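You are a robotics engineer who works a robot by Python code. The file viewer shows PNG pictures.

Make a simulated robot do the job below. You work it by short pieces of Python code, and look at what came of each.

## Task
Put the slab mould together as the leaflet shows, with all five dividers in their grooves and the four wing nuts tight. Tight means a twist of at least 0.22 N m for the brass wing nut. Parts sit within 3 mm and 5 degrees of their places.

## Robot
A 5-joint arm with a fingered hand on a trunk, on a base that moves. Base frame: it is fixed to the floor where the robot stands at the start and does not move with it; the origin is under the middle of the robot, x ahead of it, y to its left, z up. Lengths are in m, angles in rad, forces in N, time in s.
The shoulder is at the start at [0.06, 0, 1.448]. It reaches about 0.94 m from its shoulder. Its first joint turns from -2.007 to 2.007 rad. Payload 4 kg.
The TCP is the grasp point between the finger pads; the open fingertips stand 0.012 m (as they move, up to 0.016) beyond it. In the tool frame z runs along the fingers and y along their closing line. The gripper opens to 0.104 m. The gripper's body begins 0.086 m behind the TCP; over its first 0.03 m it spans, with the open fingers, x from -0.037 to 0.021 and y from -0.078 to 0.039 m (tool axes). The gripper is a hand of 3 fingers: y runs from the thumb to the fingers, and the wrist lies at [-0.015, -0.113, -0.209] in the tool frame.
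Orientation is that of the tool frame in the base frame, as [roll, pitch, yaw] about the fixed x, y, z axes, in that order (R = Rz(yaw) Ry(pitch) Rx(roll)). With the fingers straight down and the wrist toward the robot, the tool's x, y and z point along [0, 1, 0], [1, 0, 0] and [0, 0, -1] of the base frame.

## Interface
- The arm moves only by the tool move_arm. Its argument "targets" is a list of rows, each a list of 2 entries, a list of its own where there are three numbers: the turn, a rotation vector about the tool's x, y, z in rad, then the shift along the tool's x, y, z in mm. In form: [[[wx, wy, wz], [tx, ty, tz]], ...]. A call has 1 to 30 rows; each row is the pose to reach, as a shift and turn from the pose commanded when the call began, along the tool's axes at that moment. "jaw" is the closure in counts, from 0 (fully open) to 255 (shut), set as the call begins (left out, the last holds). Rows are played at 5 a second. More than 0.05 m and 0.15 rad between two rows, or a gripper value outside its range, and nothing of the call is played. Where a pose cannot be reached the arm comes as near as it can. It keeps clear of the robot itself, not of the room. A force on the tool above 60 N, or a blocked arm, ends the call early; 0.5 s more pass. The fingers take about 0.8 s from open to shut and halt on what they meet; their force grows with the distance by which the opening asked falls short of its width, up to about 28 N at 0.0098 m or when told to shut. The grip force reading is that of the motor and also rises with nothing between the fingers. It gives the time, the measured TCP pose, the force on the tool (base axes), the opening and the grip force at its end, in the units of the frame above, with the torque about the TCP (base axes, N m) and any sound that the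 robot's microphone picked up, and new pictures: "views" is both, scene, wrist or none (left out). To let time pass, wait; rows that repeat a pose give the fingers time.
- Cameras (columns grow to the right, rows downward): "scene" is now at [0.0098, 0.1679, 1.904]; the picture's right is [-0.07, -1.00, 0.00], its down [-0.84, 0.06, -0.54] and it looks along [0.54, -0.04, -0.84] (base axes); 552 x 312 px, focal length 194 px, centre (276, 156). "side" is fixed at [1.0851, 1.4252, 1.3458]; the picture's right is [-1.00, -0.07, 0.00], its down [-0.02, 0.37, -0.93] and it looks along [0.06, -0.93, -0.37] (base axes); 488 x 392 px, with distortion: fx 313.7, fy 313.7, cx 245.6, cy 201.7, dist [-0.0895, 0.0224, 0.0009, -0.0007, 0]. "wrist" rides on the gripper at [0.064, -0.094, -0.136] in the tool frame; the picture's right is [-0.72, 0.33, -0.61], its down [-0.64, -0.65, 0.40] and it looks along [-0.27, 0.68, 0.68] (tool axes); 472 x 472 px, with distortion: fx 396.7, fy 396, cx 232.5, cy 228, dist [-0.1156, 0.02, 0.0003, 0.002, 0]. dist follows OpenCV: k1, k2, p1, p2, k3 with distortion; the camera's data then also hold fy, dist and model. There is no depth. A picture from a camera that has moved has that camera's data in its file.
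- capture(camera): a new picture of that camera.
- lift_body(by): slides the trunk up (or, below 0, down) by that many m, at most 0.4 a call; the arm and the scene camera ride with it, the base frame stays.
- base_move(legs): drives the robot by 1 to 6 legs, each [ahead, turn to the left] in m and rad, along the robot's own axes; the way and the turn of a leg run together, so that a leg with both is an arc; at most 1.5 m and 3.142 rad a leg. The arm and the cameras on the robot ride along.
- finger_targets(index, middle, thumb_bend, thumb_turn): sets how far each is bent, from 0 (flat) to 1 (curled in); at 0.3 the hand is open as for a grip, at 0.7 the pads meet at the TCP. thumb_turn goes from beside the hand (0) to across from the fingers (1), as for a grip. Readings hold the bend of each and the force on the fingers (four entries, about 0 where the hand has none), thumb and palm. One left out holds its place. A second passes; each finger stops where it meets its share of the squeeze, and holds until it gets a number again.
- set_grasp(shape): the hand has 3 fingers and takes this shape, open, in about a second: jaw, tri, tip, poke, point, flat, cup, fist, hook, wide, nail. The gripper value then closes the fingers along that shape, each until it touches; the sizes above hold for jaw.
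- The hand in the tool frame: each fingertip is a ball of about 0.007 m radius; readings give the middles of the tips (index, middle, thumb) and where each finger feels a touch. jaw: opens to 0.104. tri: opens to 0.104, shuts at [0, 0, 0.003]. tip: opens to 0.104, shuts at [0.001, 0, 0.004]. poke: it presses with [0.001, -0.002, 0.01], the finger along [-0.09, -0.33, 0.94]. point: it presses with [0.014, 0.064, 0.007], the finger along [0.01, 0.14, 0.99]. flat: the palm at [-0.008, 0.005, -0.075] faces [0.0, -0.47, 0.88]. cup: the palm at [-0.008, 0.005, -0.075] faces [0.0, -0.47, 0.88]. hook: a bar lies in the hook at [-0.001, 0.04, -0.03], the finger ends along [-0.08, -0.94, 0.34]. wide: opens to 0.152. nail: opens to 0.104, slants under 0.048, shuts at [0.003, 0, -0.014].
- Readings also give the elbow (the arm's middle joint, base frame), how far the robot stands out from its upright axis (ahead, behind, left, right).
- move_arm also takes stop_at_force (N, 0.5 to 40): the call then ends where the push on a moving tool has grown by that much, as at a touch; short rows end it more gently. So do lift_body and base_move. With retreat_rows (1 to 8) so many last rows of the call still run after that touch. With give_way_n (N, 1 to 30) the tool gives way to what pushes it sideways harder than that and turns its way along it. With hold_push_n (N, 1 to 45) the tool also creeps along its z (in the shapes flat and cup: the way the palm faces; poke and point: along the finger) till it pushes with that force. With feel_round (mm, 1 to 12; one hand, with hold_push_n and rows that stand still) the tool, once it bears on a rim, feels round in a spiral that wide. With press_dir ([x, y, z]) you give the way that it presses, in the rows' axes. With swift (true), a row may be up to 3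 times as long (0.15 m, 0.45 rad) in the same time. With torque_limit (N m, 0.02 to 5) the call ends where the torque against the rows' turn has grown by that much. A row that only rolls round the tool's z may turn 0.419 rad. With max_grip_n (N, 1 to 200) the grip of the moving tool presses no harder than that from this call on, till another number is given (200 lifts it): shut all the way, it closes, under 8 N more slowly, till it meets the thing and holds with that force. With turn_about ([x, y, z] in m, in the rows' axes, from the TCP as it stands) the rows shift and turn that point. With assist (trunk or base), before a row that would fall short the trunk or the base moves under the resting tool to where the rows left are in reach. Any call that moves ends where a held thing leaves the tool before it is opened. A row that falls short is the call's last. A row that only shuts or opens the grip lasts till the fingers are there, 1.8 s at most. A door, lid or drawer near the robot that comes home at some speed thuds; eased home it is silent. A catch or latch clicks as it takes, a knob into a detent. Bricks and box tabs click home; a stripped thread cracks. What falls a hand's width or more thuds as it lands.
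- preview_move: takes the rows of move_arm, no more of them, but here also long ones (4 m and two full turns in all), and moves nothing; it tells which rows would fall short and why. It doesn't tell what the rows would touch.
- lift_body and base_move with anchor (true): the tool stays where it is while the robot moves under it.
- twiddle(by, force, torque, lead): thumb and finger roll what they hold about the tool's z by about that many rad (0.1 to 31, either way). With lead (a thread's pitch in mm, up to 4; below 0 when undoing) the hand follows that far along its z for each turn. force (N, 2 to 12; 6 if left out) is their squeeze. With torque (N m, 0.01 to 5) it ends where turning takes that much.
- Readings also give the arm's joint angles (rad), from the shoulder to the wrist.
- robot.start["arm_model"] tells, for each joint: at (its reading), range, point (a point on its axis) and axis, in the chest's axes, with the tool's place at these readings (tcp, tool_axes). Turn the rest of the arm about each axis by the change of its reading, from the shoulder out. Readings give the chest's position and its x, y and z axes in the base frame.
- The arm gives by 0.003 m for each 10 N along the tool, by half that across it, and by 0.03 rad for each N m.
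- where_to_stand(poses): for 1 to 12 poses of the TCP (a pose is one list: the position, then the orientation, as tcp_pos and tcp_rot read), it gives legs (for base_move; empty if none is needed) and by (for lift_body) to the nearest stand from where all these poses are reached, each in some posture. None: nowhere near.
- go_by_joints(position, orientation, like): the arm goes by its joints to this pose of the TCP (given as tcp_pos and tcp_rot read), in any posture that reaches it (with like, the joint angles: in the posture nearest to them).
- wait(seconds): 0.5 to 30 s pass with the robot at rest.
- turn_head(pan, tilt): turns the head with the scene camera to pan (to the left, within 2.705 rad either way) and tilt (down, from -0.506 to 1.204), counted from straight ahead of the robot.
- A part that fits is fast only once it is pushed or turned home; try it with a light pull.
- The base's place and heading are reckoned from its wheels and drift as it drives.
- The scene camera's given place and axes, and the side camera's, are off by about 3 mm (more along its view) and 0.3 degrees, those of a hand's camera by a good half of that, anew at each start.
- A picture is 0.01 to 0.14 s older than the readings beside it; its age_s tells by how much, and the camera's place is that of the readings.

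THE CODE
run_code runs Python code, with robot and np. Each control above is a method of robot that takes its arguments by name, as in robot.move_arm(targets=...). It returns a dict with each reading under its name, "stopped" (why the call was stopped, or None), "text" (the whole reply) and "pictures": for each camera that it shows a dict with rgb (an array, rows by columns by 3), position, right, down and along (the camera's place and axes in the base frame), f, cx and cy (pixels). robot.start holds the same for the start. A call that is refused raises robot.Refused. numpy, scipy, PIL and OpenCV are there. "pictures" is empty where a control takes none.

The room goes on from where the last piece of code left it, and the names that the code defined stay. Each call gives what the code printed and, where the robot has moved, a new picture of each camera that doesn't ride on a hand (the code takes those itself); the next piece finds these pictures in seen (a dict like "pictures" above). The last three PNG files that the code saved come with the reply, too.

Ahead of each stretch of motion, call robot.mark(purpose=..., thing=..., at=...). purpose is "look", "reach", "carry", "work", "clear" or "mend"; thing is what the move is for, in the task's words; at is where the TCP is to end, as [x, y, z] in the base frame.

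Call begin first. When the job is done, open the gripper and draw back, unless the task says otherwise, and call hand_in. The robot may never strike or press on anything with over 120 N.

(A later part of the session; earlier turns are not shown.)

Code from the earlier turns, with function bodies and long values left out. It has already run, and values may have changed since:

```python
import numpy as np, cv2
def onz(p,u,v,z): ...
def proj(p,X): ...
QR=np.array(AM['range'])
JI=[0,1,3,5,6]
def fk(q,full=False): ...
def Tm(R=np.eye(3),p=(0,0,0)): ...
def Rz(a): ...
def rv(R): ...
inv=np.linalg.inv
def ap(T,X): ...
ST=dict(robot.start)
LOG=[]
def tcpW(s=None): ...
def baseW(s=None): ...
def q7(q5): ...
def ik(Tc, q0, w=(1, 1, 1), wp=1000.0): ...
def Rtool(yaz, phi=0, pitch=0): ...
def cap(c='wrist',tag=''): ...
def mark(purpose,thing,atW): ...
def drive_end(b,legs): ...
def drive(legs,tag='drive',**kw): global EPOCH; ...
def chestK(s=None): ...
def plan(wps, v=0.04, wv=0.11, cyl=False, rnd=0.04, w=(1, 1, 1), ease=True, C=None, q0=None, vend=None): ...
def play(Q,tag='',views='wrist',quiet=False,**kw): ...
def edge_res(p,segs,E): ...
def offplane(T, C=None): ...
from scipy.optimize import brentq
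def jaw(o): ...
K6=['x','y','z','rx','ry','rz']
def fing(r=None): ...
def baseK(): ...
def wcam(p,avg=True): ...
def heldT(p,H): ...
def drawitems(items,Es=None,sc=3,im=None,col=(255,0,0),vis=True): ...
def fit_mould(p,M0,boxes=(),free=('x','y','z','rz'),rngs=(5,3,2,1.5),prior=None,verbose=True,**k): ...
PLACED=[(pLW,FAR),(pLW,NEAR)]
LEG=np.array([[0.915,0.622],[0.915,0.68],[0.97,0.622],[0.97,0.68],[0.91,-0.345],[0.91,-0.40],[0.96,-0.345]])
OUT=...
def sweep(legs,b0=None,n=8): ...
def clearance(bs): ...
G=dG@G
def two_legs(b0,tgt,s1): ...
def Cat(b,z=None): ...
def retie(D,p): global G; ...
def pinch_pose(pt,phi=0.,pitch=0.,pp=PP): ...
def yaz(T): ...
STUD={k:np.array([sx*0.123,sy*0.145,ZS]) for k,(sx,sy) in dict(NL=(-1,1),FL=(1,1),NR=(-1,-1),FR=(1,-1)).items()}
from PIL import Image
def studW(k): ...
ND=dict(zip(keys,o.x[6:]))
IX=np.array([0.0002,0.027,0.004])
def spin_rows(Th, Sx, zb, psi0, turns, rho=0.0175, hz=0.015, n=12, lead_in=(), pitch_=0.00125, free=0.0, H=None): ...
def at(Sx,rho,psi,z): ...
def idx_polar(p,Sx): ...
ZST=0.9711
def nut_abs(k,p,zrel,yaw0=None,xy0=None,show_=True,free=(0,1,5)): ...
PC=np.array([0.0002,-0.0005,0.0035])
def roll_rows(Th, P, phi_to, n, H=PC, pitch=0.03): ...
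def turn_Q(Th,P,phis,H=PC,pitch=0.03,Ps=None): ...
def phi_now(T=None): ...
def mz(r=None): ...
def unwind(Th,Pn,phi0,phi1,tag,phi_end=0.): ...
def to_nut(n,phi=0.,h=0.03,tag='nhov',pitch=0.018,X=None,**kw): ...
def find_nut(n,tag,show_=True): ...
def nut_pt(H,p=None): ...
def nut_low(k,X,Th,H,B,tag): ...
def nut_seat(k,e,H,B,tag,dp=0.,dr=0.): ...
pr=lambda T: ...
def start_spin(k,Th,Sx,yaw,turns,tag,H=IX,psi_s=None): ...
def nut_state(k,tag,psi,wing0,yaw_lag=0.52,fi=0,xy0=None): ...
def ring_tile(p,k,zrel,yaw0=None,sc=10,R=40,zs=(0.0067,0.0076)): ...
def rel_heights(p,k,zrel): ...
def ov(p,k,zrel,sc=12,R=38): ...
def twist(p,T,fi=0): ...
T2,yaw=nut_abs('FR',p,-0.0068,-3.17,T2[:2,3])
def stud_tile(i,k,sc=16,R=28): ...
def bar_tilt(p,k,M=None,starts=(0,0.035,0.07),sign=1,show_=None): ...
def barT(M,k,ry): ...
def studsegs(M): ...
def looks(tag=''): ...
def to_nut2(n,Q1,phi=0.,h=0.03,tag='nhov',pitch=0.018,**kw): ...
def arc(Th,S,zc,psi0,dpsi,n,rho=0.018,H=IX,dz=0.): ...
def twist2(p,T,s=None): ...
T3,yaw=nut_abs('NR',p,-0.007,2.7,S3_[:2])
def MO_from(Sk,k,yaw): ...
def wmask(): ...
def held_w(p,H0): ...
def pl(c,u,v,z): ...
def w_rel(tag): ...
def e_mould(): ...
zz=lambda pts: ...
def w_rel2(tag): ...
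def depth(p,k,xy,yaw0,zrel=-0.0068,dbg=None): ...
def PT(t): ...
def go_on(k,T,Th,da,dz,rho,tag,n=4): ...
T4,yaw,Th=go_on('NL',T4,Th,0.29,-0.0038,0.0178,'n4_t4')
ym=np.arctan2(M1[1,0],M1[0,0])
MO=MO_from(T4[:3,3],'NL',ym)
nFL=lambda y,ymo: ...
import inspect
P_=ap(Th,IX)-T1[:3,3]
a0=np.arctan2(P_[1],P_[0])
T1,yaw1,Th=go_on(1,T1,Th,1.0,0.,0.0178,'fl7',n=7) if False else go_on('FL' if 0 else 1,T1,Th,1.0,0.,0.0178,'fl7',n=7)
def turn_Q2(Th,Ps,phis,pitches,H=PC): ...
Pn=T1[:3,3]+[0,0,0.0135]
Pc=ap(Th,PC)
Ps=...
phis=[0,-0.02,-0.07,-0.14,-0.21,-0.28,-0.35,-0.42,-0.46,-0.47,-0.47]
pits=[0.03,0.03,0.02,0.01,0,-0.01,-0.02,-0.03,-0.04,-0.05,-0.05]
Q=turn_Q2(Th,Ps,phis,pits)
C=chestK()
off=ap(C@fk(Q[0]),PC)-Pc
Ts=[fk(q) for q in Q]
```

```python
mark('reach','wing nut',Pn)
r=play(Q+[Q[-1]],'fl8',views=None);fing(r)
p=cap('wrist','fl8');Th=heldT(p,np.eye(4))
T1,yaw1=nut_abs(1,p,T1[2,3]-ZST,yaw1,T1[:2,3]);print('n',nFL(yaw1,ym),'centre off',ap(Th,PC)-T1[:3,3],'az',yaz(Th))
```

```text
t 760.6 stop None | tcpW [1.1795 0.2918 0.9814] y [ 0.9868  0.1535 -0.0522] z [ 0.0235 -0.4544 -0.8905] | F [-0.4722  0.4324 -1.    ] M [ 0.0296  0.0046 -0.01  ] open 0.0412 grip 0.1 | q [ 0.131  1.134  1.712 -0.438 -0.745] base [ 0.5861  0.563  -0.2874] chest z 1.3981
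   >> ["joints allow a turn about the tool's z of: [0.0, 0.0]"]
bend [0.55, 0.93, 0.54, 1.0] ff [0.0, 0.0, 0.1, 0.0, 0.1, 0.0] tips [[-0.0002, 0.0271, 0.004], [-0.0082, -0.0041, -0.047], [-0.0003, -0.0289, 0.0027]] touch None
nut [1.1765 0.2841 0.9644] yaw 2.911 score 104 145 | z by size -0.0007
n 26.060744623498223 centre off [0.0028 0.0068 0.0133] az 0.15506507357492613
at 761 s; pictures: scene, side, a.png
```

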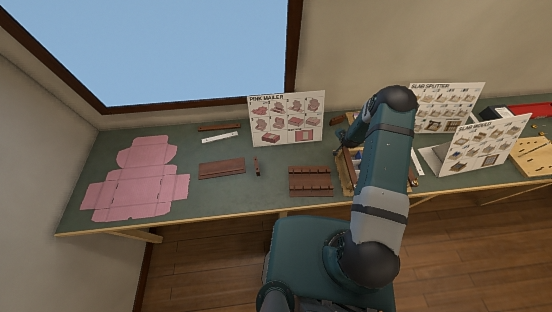

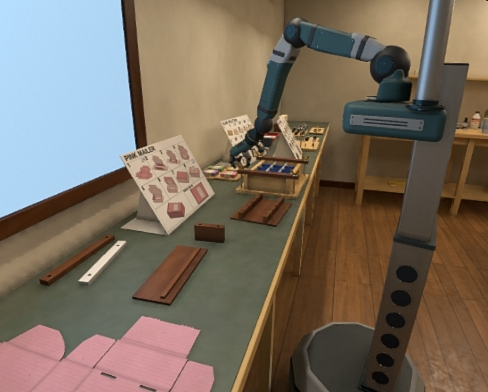

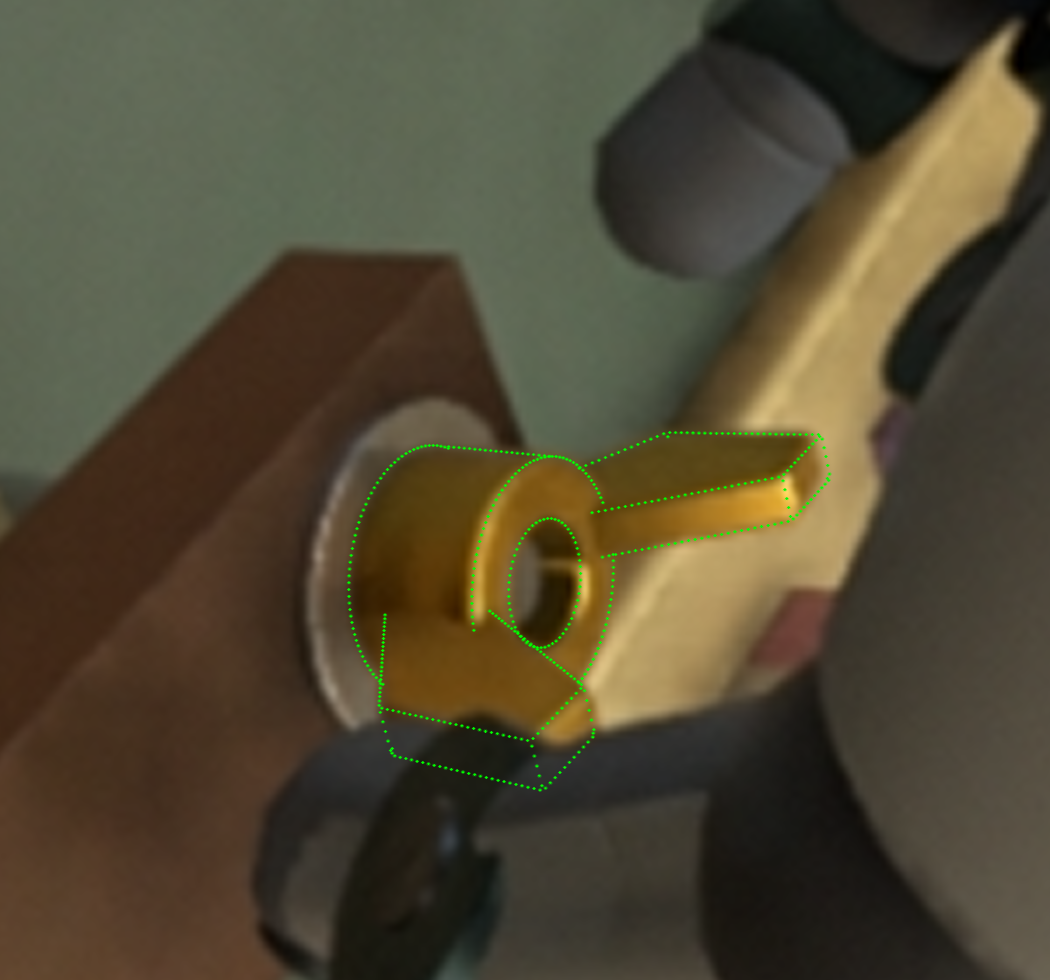

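```python
print(ND)
for tp in np.array(ST['fingertips'])[[0,2]]:
    print(ap(inv(T1),ap(Th,tp)).round(4))
c=wcam(p);im=cv2.resize(c['rgb'],None,fx=2,fy=2,interpolation=cv2.INTER_CUBIC)
for tp in np.array(ST['fingertips'])[[0,2]]:
    X=ap(Th,tp);uv=proj(c,X)[0];d=np.linalg.norm(X-c['position']);cv2.circle(im,(int(uv[0]*2),int(uv[1]*2)),int(2*396*0.007/d),(0,255,0),1)
Image.fromarray(im).save('a.png')
```

```text
{'t': np.float64(0.003385497765322533), 'r0': np.float64(0.007997480620599531), 'z0': np.float64(0.002717607845628424), 'R1': np.float64(0.017915048514428225), 'z1': np.float64(0.009254680344873407), 'R2': np.float64(0.019045084373740237), 'H': np.float64(0.021050355410351638), 'R3': np.float64(0.013064805947608725), 'r4': np.float64(0.006296906317602041), 'h': np.float64(0.009717500652374448), 'rt': np.float64(0.008247642975305485), 'rb': np.float64(0.008364375866711564), 'ri': np.float64(0.0041952097910037305)}
[-0.0269 -0.0171  0.0116]
[0.025  0.0035 0.0157]
at 761 s; pictures: a.png
```

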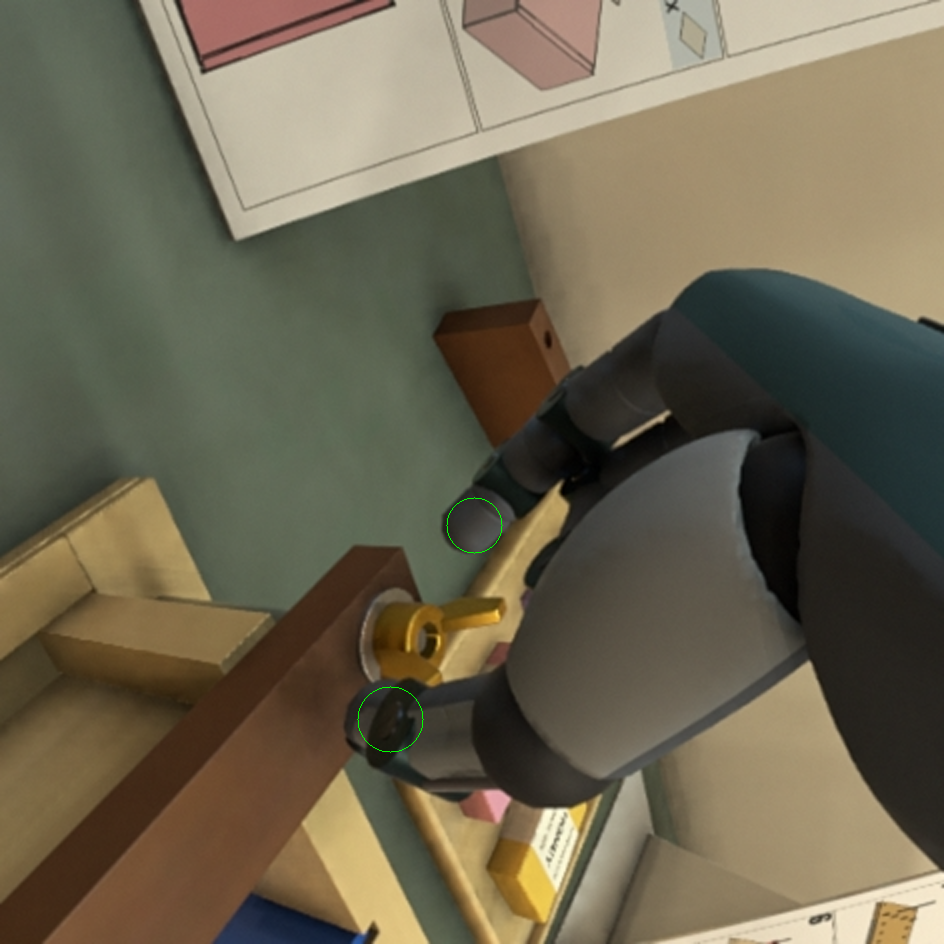

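```python
Pn=T1[:3,3]+[0.0003,-0.0004,0.0135]
Pc=ap(Th,PC)
r=play(turn_Q2(Th,[(Pc+Pn)/2,Pn],[-0.47,-0.47],[-0.05,-0.05]),'fl9',views=None)
Th=tcpW(r);print(ap(Th,PC)-T1[:3,3])
mark('work','wing nut',Pn)
# keep the commanded centre: the rows run from the commanded pose
q0=np.array(ST['joint angles']);Tq=chestK()@fk(q0);Pq=ap(Tq,PC)
phis=[-0.47,-0.47]+list(np.linspace(-0.47,0.05,10)[1:])
Q=turn_Q2(Tq,[Pq]*len(phis),phis,[-0.05]*len(phis))
r=play(Q+[Q[-1]]*2,'fl9',views=None,jaw=jaw(0.018),max_grip_n=200);fing(r)
p=cap('wrist','fl9');Th=heldT(p,np.eye(4));print('mz',mz(r))
T1,yaw1=nut_abs(1,p,T1[2,3]-ZST,yaz(Th)-0.2+np.pi,T1[:2,3]);print('n',nFL(yaw1,ym),'centre off',ap(Th,PC)-T1[:3,3],'az',yaz(Th),'alpha',(yaz(Th)-yaw1+np.pi/2)%np.pi-np.pi/2)
```

```text
t 761.3 stop None | tcpW [1.1773 0.2834 0.9804] y [ 0.9889  0.1396 -0.0505] z [ 0.0187 -0.4544 -0.8906] | F [-0.8213  0.0744 -0.8   ] M [-0.0083 -0.0114 -0.01  ] open 0.0412 grip 0.0 | q [ 0.143  1.134  1.71  -0.436 -0.742] base [ 0.5861  0.563  -0.2874] chest z 1.3981
   >> ["joints allow a turn about the tool's z of: [0.0, 0.0]"]
[ 0.0003 -0.0022  0.0128]
t 764.4 stop None | tcpW [1.1795 0.2842 0.981 ] y [ 0.8499 -0.5239 -0.0565] z [-0.0228  0.0705 -0.9972] | F [ 4.1897 -0.2578  1.    ] M [0.1069 0.1584 0.39  ] open 0.0232 grip 13.7 | q [ 0.194  1.133  1.62  -0.202  0.089] base [ 0.5861  0.563  -0.2874] chest z 1.3983
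   >> ['mean force: [4.67, -0.87, -0.03]', 'touch: [[-0.0014, 0.0127, 0.0023], -, [-0.0055, -0.013, -0.002]]', "joints allow a turn about the tool's z of: [0.0, 0.0]"]
bend [0.69, 1.0, 0.63, 1.0] ff [22.3, 0.1, 0.0, 0.0, 19.5, 0.0] tips [[0.0031, 0.0119, 0.0023], [-0.0076, -0.0023, -0.0584], [-0.0085, -0.0071, -0.0019]] touch [[-0.0014, 0.0127, 0.0023], None, [-0.0055, -0.013, -0.002]]
mz 0.3899999999999995
nut [1.1763 0.2851 0.9644] yaw 2.559 score 97 137 | z by size -0.0004
n 26.413214166188485 centre off [0.0028 0.0003 0.0129] az -0.5514158755601483 alpha 0.03115585314998892
at 764 s; pictures: scene, side, a.png
```

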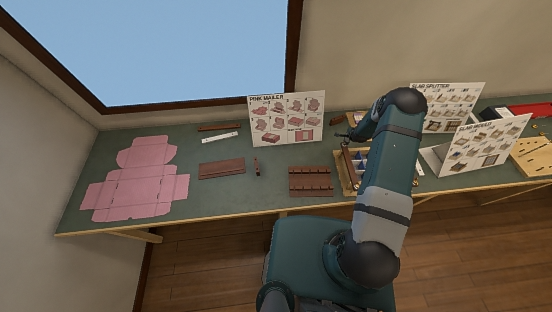

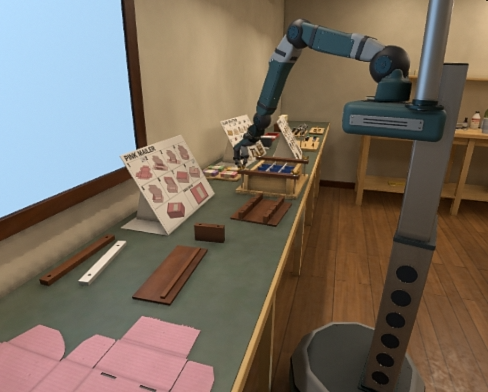

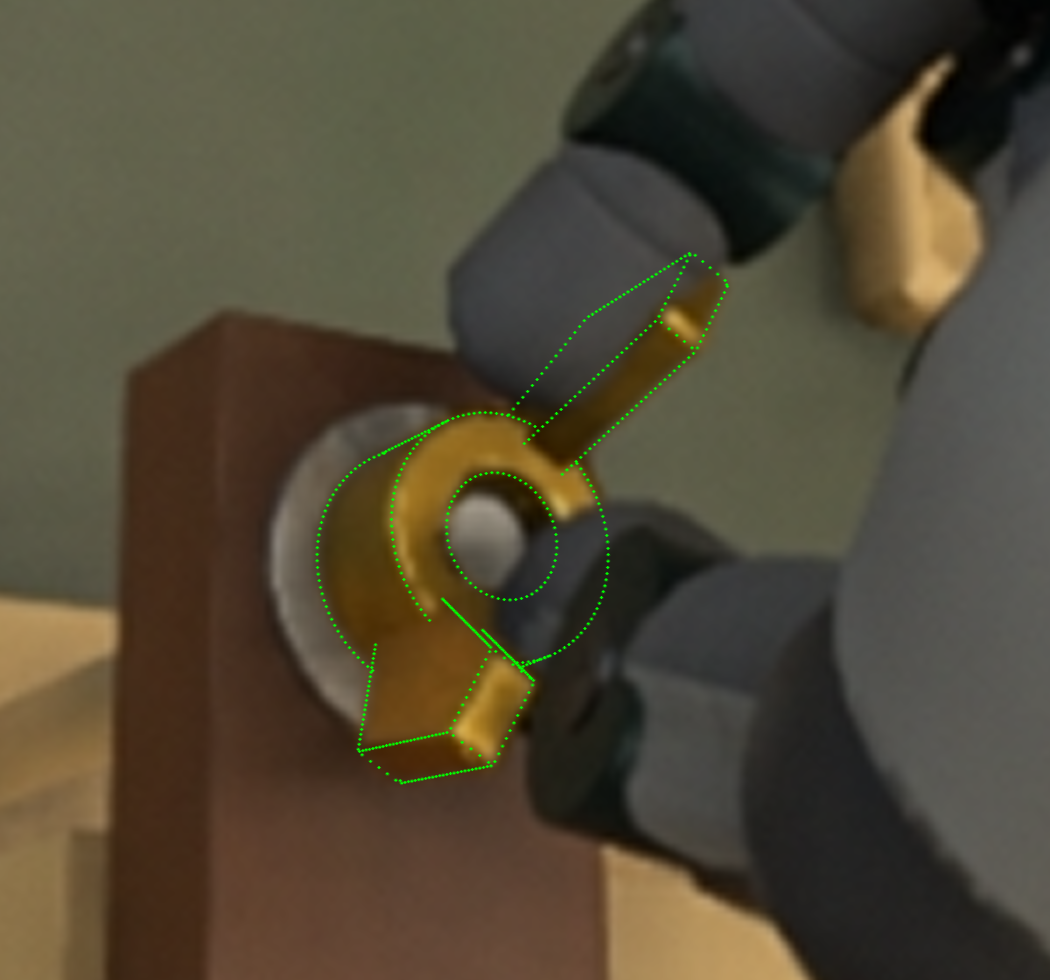

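```python
print([(t,s['time_s'],np.round(baseW(s),3).tolist()) for i,(t,s) in enumerate(LOG) if 'robot x, y, heading' in s and i>0 and 'robot x, y, heading' in LOG[i-1][1] and np.linalg.norm(np.array(s['robot x, y, heading'])-LOG[i-1][1]['robot x, y, heading'])>0.02][-14:])
```

```text
[('to ew2', 115.0, [0.639, 0.471, -0.166]), ('to rack stand', 155.4, [0.663, 1.039, -2.087]), ('to mould w2', 172.1, [0.528, -0.24, -1.25]), ('to rack 2', 196.4, [0.637, 1.022, -2.491]), ('to mould w1', 212.3, [0.488, -0.24, -0.853]), ('to rack 3', 232.2, [0.654, 1.155, -1.751]), ('to mould b1', 243.8, [0.615, 0.865, -1.638]), ('to rack 4', 259.0, [0.633, 1.108, -1.627]), ('to mould b2', 268.5, [0.557, 0.715, -1.868]), ('to rack 5', 289.0, [0.636, 1.202, -1.609]), ('to mould b3', 298.7, [0.617, 0.864, -1.638]), ('bar1 stand', 319.8, [0.545, 0.675, -1.181]), ('left stand', 334.5, [0.66, 1.025, -1.737]), ('final stand', 367.4, [0.586, 0.563, -0.287])]
at 764 s; pictures: none, as the robot has not moved
```

```python
def pinch_poseC(C,pt,phi,pitch,pp=PC):
    sh=ap(C,[.06,0,0]);a0=np.arctan2(pt[1]-sh[1],pt[0]-sh[0])
    def T(y): R=Rtool(y,phi,pitch);return Tm(R,np.array(pt)-R@pp)
    return T(brentq(lambda y:offplane(T(y),C),a0-1.3,a0+1.3))
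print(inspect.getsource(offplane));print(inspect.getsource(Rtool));print(LEG.min(0),LEG.max(0),LEG.shape,STUD)
for k in range(4): print(k,studW(k))
print(T1[:3,3],T2[:3,3],T3[:3,3],T4[:3,3])
```

```text
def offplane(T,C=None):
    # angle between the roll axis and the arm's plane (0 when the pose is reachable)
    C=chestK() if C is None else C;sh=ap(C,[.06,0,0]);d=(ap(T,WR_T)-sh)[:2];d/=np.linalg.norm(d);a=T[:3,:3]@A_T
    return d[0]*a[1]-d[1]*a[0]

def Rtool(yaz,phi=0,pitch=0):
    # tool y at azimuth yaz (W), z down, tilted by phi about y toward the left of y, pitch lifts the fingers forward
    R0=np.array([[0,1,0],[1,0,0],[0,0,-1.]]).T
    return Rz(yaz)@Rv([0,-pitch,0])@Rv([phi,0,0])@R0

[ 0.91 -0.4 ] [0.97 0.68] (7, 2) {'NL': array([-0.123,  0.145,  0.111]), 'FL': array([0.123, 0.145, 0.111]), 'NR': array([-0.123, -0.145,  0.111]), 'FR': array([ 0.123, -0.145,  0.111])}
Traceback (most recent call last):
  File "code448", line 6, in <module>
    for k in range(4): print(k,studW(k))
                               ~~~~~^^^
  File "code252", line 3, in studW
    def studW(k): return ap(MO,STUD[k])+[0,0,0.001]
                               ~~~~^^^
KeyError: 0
at 764 s; pictures: none, as the robot has not moved
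```

```python
W_={'FR':-0.09,'NR':-0.46,'NL':-0.22}
def cover(b,z=1.398,verbose=True):
    C=Cat(np.array(b),z);out={}
    for k in W_:
        P=np.r_[studW(k)[:2],0.978];row=[]
        for pitch in(0.03,-0.1,-0.2):
            azs=[];q=q7([np.clip(-(np.arctan2(P[1]-b[1],P[0]-b[0])-b[2]),-1.9,1.9),1.1,1.8,-0.5,0])
            for ph in np.arange(-0.5,0.51,0.1):
                T=pinch_poseC(C,P,ph,pitch);qq,e,er=ik(inv(C)@T,q)
                if e<5e-4 and np.linalg.norm(er)<5e-3: azs.append(yaz(T)-W_[k]);ql=qq
            row.append('%.2f..%.2f'%(max(azs),min(azs)) if azs else 'none')
        print('  ',k,row,ql[JI].round(2))
for b in ([0.576,0.31,-1.49],[0.54,0.30,-1.4],[0.50,0.30,-1.3]):
    print(b,ap(Cat(np.array(b)),[.06,0,0]));cover(b)
```

```text
[0.576, 0.31, -1.49] [0.5808 0.2502 1.3993]
   FR ['0.25..-0.93', '0.33..-1.01', '0.41..-1.09'] [-1.01  1.19  1.56 -0.24  0.92]
   NR ['0.42..-0.80', '0.51..-0.88', '0.60..-0.96'] [-0.77  1.06  2.29 -0.84  0.92]
   NL ['0.95..-0.29', '1.04..-0.37', '1.13..-0.45'] [-1.52  1.1   2.42 -1.01  0.92]
[0.54, 0.3, -1.4] [0.5502 0.2409 1.3993]
   FR ['0.28..-0.90', '0.36..-0.98', '0.44..-1.06'] [-0.96  1.23  1.45 -0.17  0.92]
   NR ['0.48..-0.74', '0.57..-0.82', '0.65..-0.90'] [-0.75  1.06  2.24 -0.79  0.92]
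   NL ['0.96..-0.27', '1.05..-0.35', '1.13..-0.43'] [-1.45  1.07  2.35 -0.91  0.92]
[0.5, 0.3, -1.3] [0.516  0.2422 1.3993]
   FR ['0.29..-0.88', '0.38..-0.96', '0.46..-1.04'] [-0.88  1.29  1.29 -0.07  0.92]
   NR ['0.52..-0.69', '0.60..-0.77', '0.69..-0.85'] [-0.69  1.06  2.15 -0.7   0.92]
   NL ['0.94..-0.28', '1.03..-0.36', '1.11..-0.44'] [-1.35  1.06  2.26 -0.81  0.92]
at 764 s; pictures: none, as the robot has not moved
```

```python
b0=baseK();legs=[[0,-1.5],[0.287,0.32]];bE=drive_end(b0,legs);print(b0,bE,ap(Cat(bE),[.06,0,0]),'leg clearance',clearance(sweep(legs)));cover(bE)
CE=Cat(bE);Pp=np.array([1.045,0.045,1.10])
Tp=pinch_poseC(CE,Pp,-0.1,0.0);qp,e,er=ik(inv(CE)@Tp,q7([-1.0,1.0,1.8,-0.6,0]));print(qp[JI],e)
Pc=ap(Th,PC);Pn=T1[:3,3]+[0,0,0.0135]
Ps=[Pc+(Pn-Pc)*0.3,Pc+(Pn-Pc)*0.6,Pn+[0,0,0.003],Pn+[0,0,0.014],Pn+[-0.002,0,0.032]]
Qa=turn_Q2(Th,Ps,[-0.02,-0.10,-0.16,-0.18,-0.17],[-0.05]*5)
Qb=plan([pinch_pose(Pn+[-0.04,0.03,0.10],-0.14,-0.02,PC),qp],v=0.045,cyl=True,q0=Qa[-1],rnd=0.05)
Q=Qa+Qb[1:];C=chestK();print(len(Q))
for q in Q[::2]: print((C@fk(q))[:3,3].round(3),ap(C@fk(q),[0,0.06,-0.08]).round(3))
for b in sweep(legs,n=4): print(b.round(2),(Cat(b)@fk(qp))[:3,3].round(3))
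```

```text
[ 0.586   0.5605 -0.2871] [ 0.5699  0.2752 -1.4671] [0.5761 0.2155 1.3993] leg clearance 0.009144307735542366
   FR ['0.30..-0.88', '0.38..-0.96', '0.47..-1.04'] [-1.04  1.18  1.59 -0.26  0.92]
   NR ['0.50..-0.72', '0.59..-0.80', '0.68..-0.89'] [-0.83  1.07  2.33 -0.89  0.92]
   NL ['1.04..-0.20', '1.13..-0.28', '1.22..-0.36'] [-1.6   1.09  2.4  -0.97  0.92]
[-1.1006  0.6804  2.1519 -0.3431 -0.1651] 1.7275990326335278e-10
25
[1.179 0.284 0.981] [1.232 0.247 1.057]
[1.178 0.285 0.981] [1.241 0.272 1.058]
[1.177 0.285 0.996] [1.242 0.286 1.071]
[1.169 0.29  1.024] [1.234 0.288 1.1  ]
[1.147 0.321 1.071] [1.21  0.318 1.148]
[1.163 0.407 1.084] [1.225 0.412 1.163]
[1.173 0.498 1.087] [1.233 0.512 1.166]
[1.167 0.588 1.09 ] [1.224 0.612 1.169]
[1.146 0.675 1.093] [1.198 0.708 1.172]
[1.111 0.757 1.096] [1.157 0.796 1.176]
[1.063 0.83  1.099] [1.102 0.876 1.179]
[1.008 0.889 1.102] [1.04  0.94  1.182]
[0.98  0.913 1.104] [1.009 0.966 1.183]
[ 0.59  0.56 -0.66] [1.082 0.744 1.104]
[ 0.59  0.56 -1.04] [1.114 0.55  1.104]
[ 0.59  0.56 -1.41] [1.074 0.357 1.104]
[ 0.59  0.56 -1.79] [0.965 0.192 1.104]
[ 0.57  0.49 -1.71] [0.981 0.153 1.104]
[ 0.57  0.42 -1.63] [0.999 0.116 1.104]
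[ 0.57  0.35 -1.55] [1.021 0.079 1.104]
[ 0.57  0.28 -1.47] [1.046 0.045 1.104]
at 764 s; pictures: none, as the robot has not moved
```

```python
print(LEG);print(OUT.shape,np.linalg.norm(OUT,axis=1).round(3)[::max(1,len(OUT)//24)])
for b in [b0]+list(sweep(legs,n=8)): print(b.round(3),'%.3f'%clearance([b]))
Image.fromarray(cv2.resize(seen['side']['rgb'][200:,200:],None,fx=3,fy=3,interpolation=cv2.INTER_CUBIC)).save('a.png')
Image.fromarray(cv2.resize(seen['scene']['rgb'][140:,200:500],None,fx=3,fy=3,interpolation=cv2.INTER_CUBIC)).save('b.png')
```

```text
[[ 0.915  0.622]
 [ 0.915  0.68 ]
 [ 0.97   0.622]
 [ 0.97   0.68 ]
 [ 0.91  -0.345]
 [ 0.91  -0.4  ]
 [ 0.96  -0.345]]
(73, 2) [0.295 0.295 0.295 0.295 0.295 0.295 0.295 0.295 0.295 0.295 0.295 0.295 0.295 0.295 0.295 0.295 0.295 0.295 0.295 0.295 0.295 0.34  0.331 0.331
 0.34 ]
[ 0.586  0.561 -0.287] 0.041
[ 0.586  0.561 -0.475] 0.042
[ 0.586  0.561 -0.662] 0.042
[ 0.586  0.561 -0.85 ] 0.038
[ 0.586  0.561 -1.037] 0.025
[ 0.586  0.561 -1.225] 0.009
[ 0.586  0.561 -1.412] 0.011
[ 0.586  0.561 -1.6  ] 0.019
[ 0.586  0.561 -1.787] 0.041
[ 0.579  0.525 -1.747] 0.055
[ 0.573  0.49  -1.707] 0.072
[ 0.569  0.454 -1.667] 0.090
[ 0.567  0.419 -1.627] 0.110
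[ 0.565  0.383 -1.587] 0.129
[ 0.565  0.347 -1.547] 0.150
[ 0.567  0.311 -1.507] 0.172
[ 0.57   0.275 -1.467] 0.195
at 764 s; pictures: a.png, b.png
```

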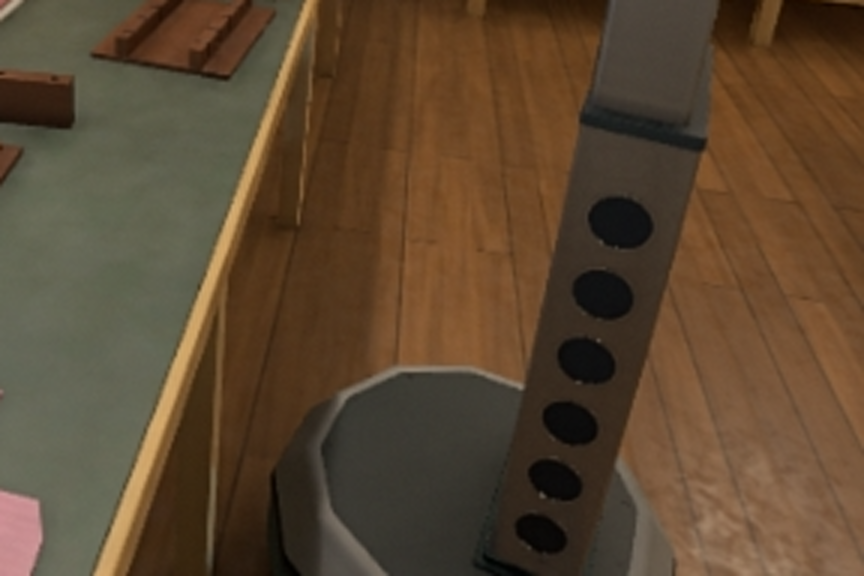

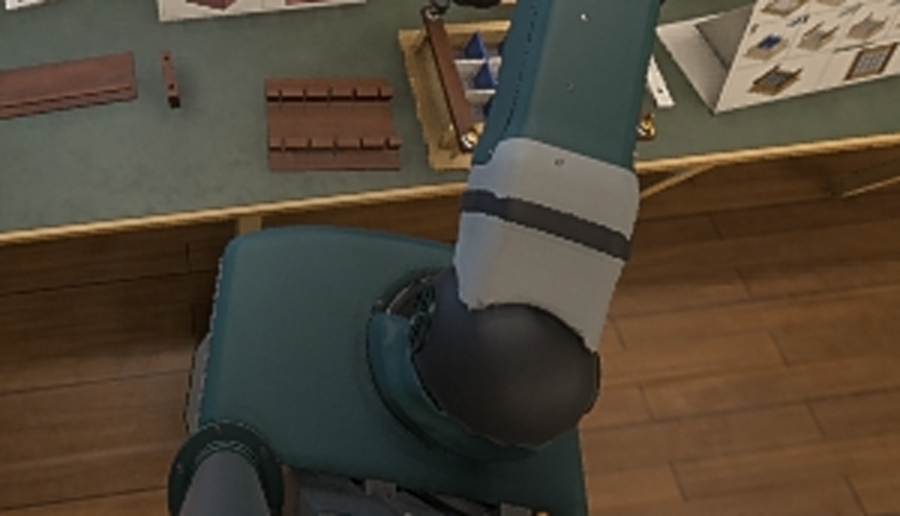

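```python
for tgt in ([0.545,0.275,-1.40],[0.55,0.272,-1.3],[0.53,0.272,-1.45]):
    for s1 in (-0.06,-0.09,-0.12,-0.16):
        lg=two_legs(b0,np.array(tgt),s1);print(tgt,np.round(lg,3).tolist(),'clear %.3f'%clearance(sweep(lg,n=16)))
```

```text
[0.545, 0.275, -1.4] [[-0.06, -1.541], [0.336, 0.428]] clear 0.019
[0.545, 0.275, -1.4] [[-0.09, -1.436], [0.357, 0.324]] clear 0.033
[0.545, 0.275, -1.4] [[-0.12, -1.329], [0.378, 0.216]] clear 0.048
[0.545, 0.275, -1.4] [[-0.16, -1.18], [0.405, 0.067]] clear 0.049
[0.55, 0.272, -1.3] [[-0.06, -1.623], [0.342, 0.611]] clear 0.015
[0.55, 0.272, -1.3] [[-0.09, -1.53], [0.363, 0.517]] clear 0.029
[0.55, 0.272, -1.3] [[-0.12, -1.434], [0.385, 0.421]] clear 0.046
[0.55, 0.272, -1.3] [[-0.16, -1.3], [0.413, 0.287]] clear 0.050
[0.53, 0.272, -1.45] [[-0.06, -1.586], [0.34, 0.423]] clear 0.016
[0.53, 0.272, -1.45] [[-0.09, -1.48], [0.36, 0.317]] clear 0.031
[0.53, 0.272, -1.45] [[-0.12, -1.371], [0.381, 0.208]] clear 0.049
[0.53, 0.272, -1.45] [[-0.16, -1.218], [0.408, 0.056]] clear 0.050
at 764 s; pictures: none, as the robot has not moved
```

```python
legs=two_legs(b0,np.array([0.545,0.275,-1.40]),-0.13);bE=drive_end(b0,legs);print(np.round(legs,3),clearance(sweep(legs,n=16)))
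CE=Cat(bE);Pp=np.array([1.03,0.05,1.09])
Tp=pinch_poseC(CE,Pp,-0.1,-0.05);qp,e,er=ik(inv(CE)@Tp,q7([-1.0,1.0,1.8,-0.6,0]));print(qp[JI],e)
Qb=plan([pinch_pose(Pn+[-0.045,0.03,0.09],-0.14,-0.04,PC),qp],v=0.046,cyl=True,q0=Qa[-1],rnd=0.05)
Q=Qa+Qb[1:];C=chestK();print(len(Q),max(ap(C@fk(q),[0,0.06,-0.08])[0] for q in Q),[(Cat(b)@fk(qp))[:3,3].round(2).tolist() for b in sweep(legs,n=3)])
mark('clear','wing nut',(C@fk(qp))[:3,3])
r=play(Q,'fl done',views=None,jaw=jaw(0.04));fing(r)
assert not r['stopped']
mark('reach','wing nut',Pp)
r=drive(legs,'last stand')
p=cap('wrist','last stand');Image.fromarray(cv2.resize(p['rgb'],None,fx=2,fy=2,interpolation=cv2.INTER_CUBIC)).save('a.png')
```

```text
[[-0.13  -1.292]
 [ 0.385  0.179]] 0.04857522554653812
[-1.0473  0.7124  2.0976 -0.2713 -0.1767] 1.518998284764696e-10
24 1.242399940319126 [[1.07, 0.71, 1.09], [1.05, 0.52, 1.09], [0.95, 0.35, 1.09], [0.97, 0.25, 1.09], [1.0, 0.15, 1.09], [1.03, 0.05, 1.09]]
t 769.9 stop None | tcpW [1.0021 0.8976 1.0915] y [ 0.6216  0.7818 -0.0483] z [ 0.0475 -0.0992 -0.9939] | F [-0.5004 -0.6852  0.2   ] M [0.0099 0.0015 0.02  ] open 0.0388 grip 0.0 | q [-1.045  0.717  2.096 -0.279 -0.176] base [ 0.5861  0.563  -0.2874] chest z 1.3991
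   >> ["joints allow a turn about the tool's z of: [0.0, 0.0]"]
bend [0.53, 0.93, 0.55, 1.0] ff [0.0, 0.0, 0.0, 0.0, 0.0, 0.0] tips [[0.0001, 0.0281, 0.0048], [-0.0092, -0.0039, -0.0474], [-0.0002, -0.0276, 0.0035]] touch None
t 775.9 stop None | tcpW [0.9967 0.0288 1.0899] y [ 0.9621 -0.2683 -0.0483] z [-0.0727 -0.0814 -0.994 ] | F [0.2502 0.3426 0.1   ] M [0.0198 0.0031 0.    ] open 0.0388 grip 0.1 | q [-1.044  0.719  2.096 -0.278 -0.176] base [ 0.5259  0.2839 -1.4544] chest z 1.3975
at 776 s; pictures: scene, side, a.png
```

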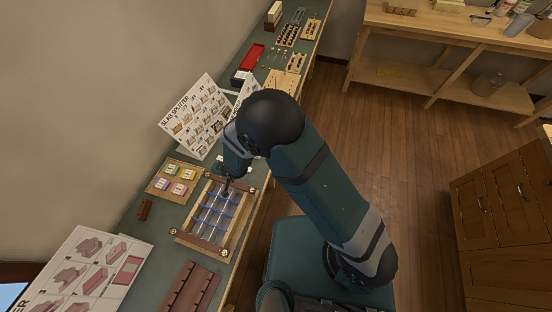

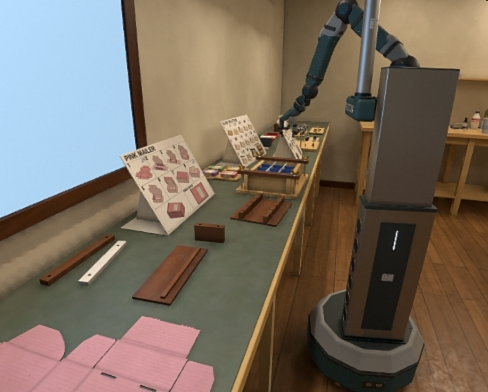

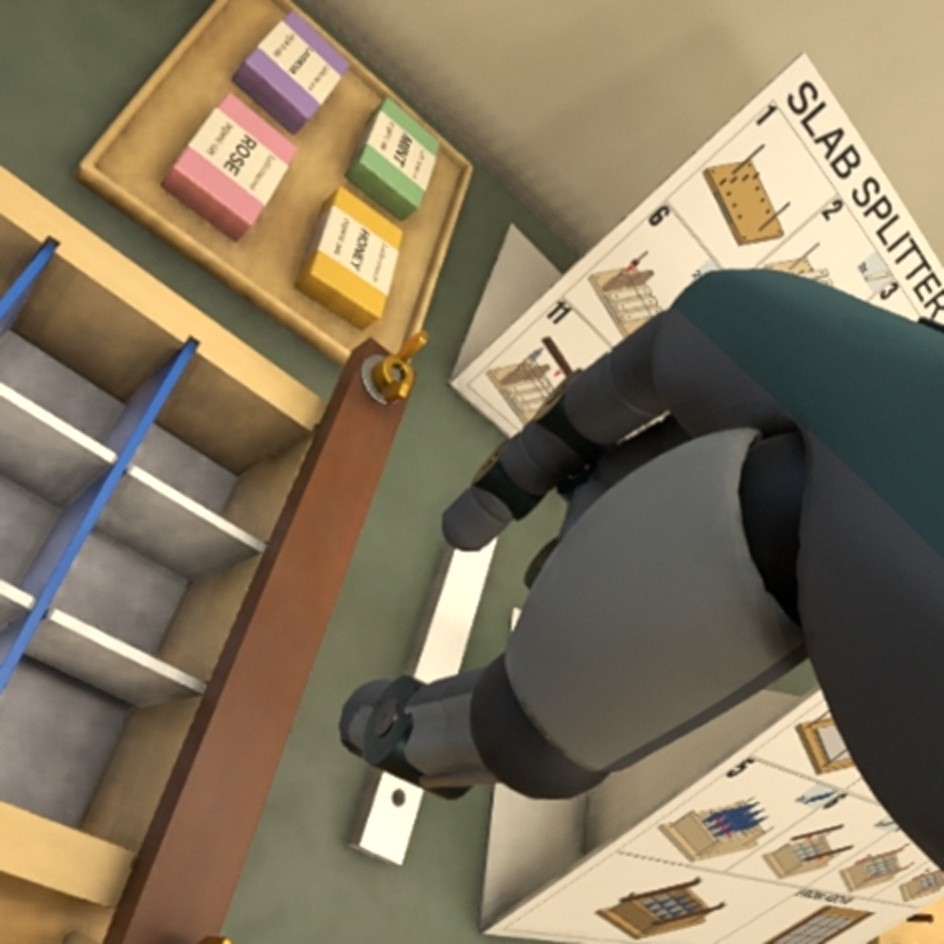

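```python
G_before=G.copy()
c=wcam(p);uv=proj(c,np.r_[studW('FR')[:2],0.974])[0];print('predicted px',uv*2)
X=onz(c,np.array([394/2,379/2]),0.974) if True else None
print(X)
```

```text
predicted px [401.9679 346.3756]
Traceback (most recent call last):
  File "code454", line 3, in <module>
    X=onz(c,np.array([394/2,379/2]),0.974) if True else None
      ~~~^^^^^^^^^^^^^^^^^^^^^^^^^^^^^^^^^
TypeError: onz() missing 1 required positional argument: 'z'
at 776 s; pictures: none, as the robot has not moved
```

```python
X=onz(c,394/2,379/2,0.974);print(X,studW('FR'))
```

```text
[ 1.1415 -0.0056  0.974 ] [ 1.1603 -0.0049  0.971 ]
at 776 s; pictures: none, as the robot has not moved
```

```python
D=Tm(p=np.r_[studW('FR')[:2]-X[:2],0]);retie(D,p)
best=None
for yw in(-0.04,-0.02,0,0.02,0.04):
    S=np.r_[studW('FR')[:2],0];M0=Tm(p=S)@Tm(Rz(yw))@Tm(p=-S)@MO
    M1,it,Es=fit_mould(p,M0,[P.box(M0@T,0.0015) for P,T in PLACED[4:]],free=K6,rngs=(5,3,2,1.5),prior=dict(x=(0,.005),y=(0,.005),rz=(0,.02),rx=(0,.003),ry=(0,.003)),verbose=False,placed=PLACED[:4])
    res=np.concatenate([edge_res(c_,S_,E) for (c_,S_,m),E in zip(it,Es)]);sc=(np.abs(res)<0.3).sum();d=inv(MO)@M1;print(yw,sc,len(res),d[:3,3].round(4),rv(d[:3,:3]).round(4))
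    if best is None or sc>best[0]: best=(sc,M1,it,Es)
sc,M1,it,Es=best;Image.fromarray(drawitems(it,Es)).save('b.png')
T2n,yaw2=nut_abs('FR',p,-0.0067,-0.09,studW('FR')[:2])
```

```text
-0.04 147 152 [ 0.0079 -0.0012 -0.0011] [ 0.0013 -0.0045 -0.0096]
-0.02 148 155 [ 0.0079 -0.0012 -0.001 ] [ 0.0018 -0.0045 -0.0091]
0 22 39 [0.0012 0.0017 0.0009] [-0.0006 -0.0003 -0.0017]
0.02 14 31 [-0.0006 -0.0044  0.0001] [0.0008 0.     0.0146]
0.04 13 30 [-0.0047 -0.005  -0.    ] [-0.      0.0003  0.0319]
nut [ 1.1648 -0.0053  0.9644] yaw -0.061 score 100 129 | z by size -0.0009
at 776 s; pictures: b.png, a.png
```

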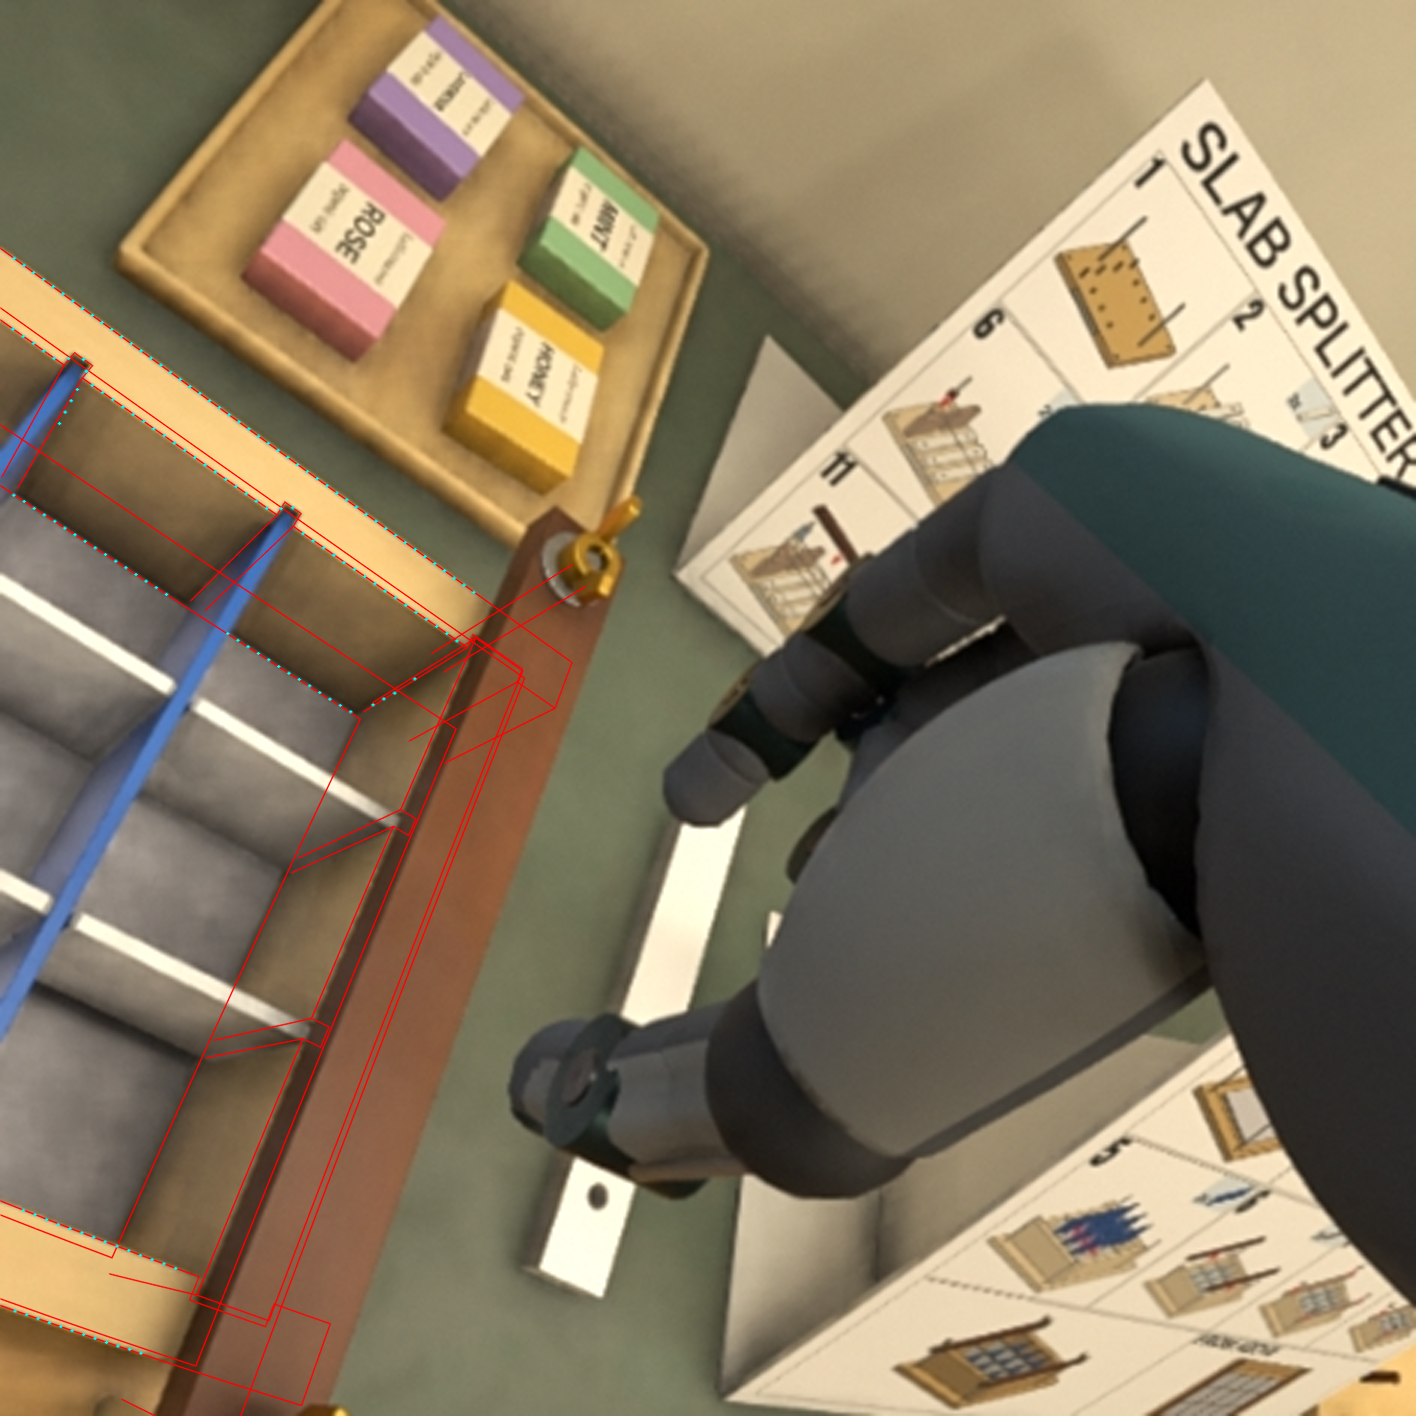

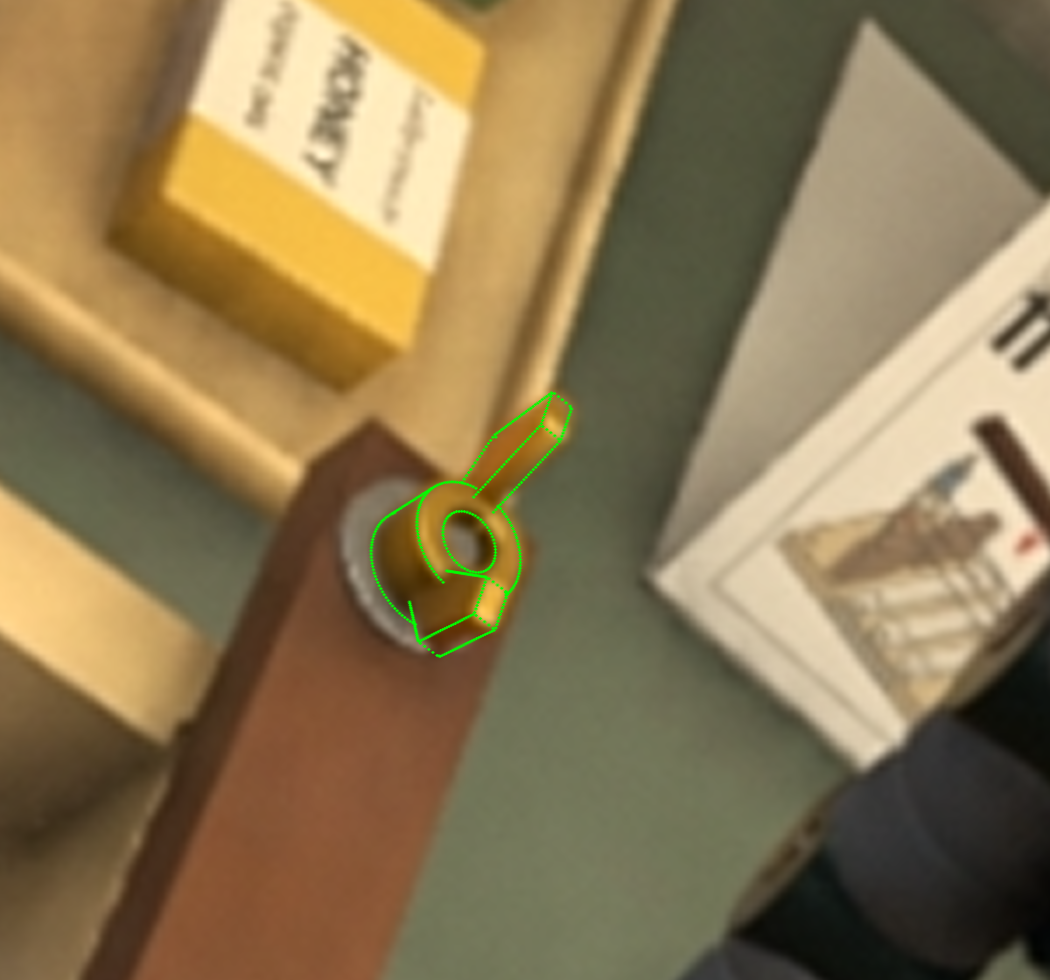

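```python
Sm=np.array([1.1655,-0.0060,0]);S0=np.r_[studW('FR')[:2],0]
D=Tm(p=S0)@Tm(Rz(0.009))@Tm(p=-Sm);retie(D,p);T2=D@T2n;yaw2=yaw2+0.009;print(T2[:3,3],yaw2,baseK())
Pn=np.r_[S0[:2],0.9644+0.0135]
for ph,pt in((-0.5,-0.1),(-0.5,-0.15),(-0.5,-0.2),(-0.55,-0.15)):
    T=pinch_pose(Pn,ph,pt,PC);print(ph,pt,'alpha %.2f'%(yaz(T)-yaw2),ik(inv(chestK())@T,np.array(ST['joint angles']))[0][JI].round(2),'cam',ap(T,[0.064,-0.094,-0.136]).round(3))
PH0,PT0=-0.53,-0.13
Tg=pinch_pose(Pn+[0,0.002,0.027],PH0,PT0,PC)
Q=plan([Tg],v=0.035)
mark('reach','wing nut',Pn)
r=play(Q+[Q[-1]],'fr check',views=None);p=cap('wrist','fr check');Th=heldT(p,np.eye(4))
T2,yaw2=nut_abs('FR',p,-0.0067,yaw2,T2[:2,3]);print('centre off',ap(Th,PC)-T2[:3,3],'alpha',yaz(Th)-yaw2)
```

```text
[ 1.1596 -0.0042  0.9644] -0.05214145713433872 [ 0.5359  0.2787 -1.4474]
-0.5 -0.1 alpha 0.36 [-1.13  1.22  1.44 -0.23 -0.82] cam [1.043 0.087 1.079]
-0.5 -0.15 alpha 0.40 [-1.13  1.22  1.41 -0.16 -0.87] cam [1.045 0.084 1.083]
-0.5 -0.2 alpha 0.44 [-1.13  1.23  1.38 -0.1  -0.92] cam [1.046 0.081 1.086]
-0.55 -0.15 alpha 0.44 [-1.13  1.22  1.44 -0.22 -0.93] cam [1.039 0.083 1.076]
t 778.7 stop None | tcpW [ 1.1597 -0.0005  1.011 ] y [ 0.9287  0.3476 -0.1288] z [ 0.0738 -0.5139 -0.8547] | F [-0.4933 -0.0814 -0.7   ] M [-0.005  -0.0312 -0.01  ] open 0.0388 grip 0.0 | q [-1.131  1.147  1.492 -0.206 -0.885] base [ 0.537   0.2802 -1.4444] chest z 1.3984
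   >> ["joints allow a turn about the tool's z of: [0.0, 0.0]"]
nut [ 1.1596 -0.0054  0.9644] yaw -0.056 score 128 166 | z by size 0.0012
centre off [0.0006 0.0045 0.043 ] alpha 0.41501964694530863
at 779 s; pictures: scene, side, a.png
```

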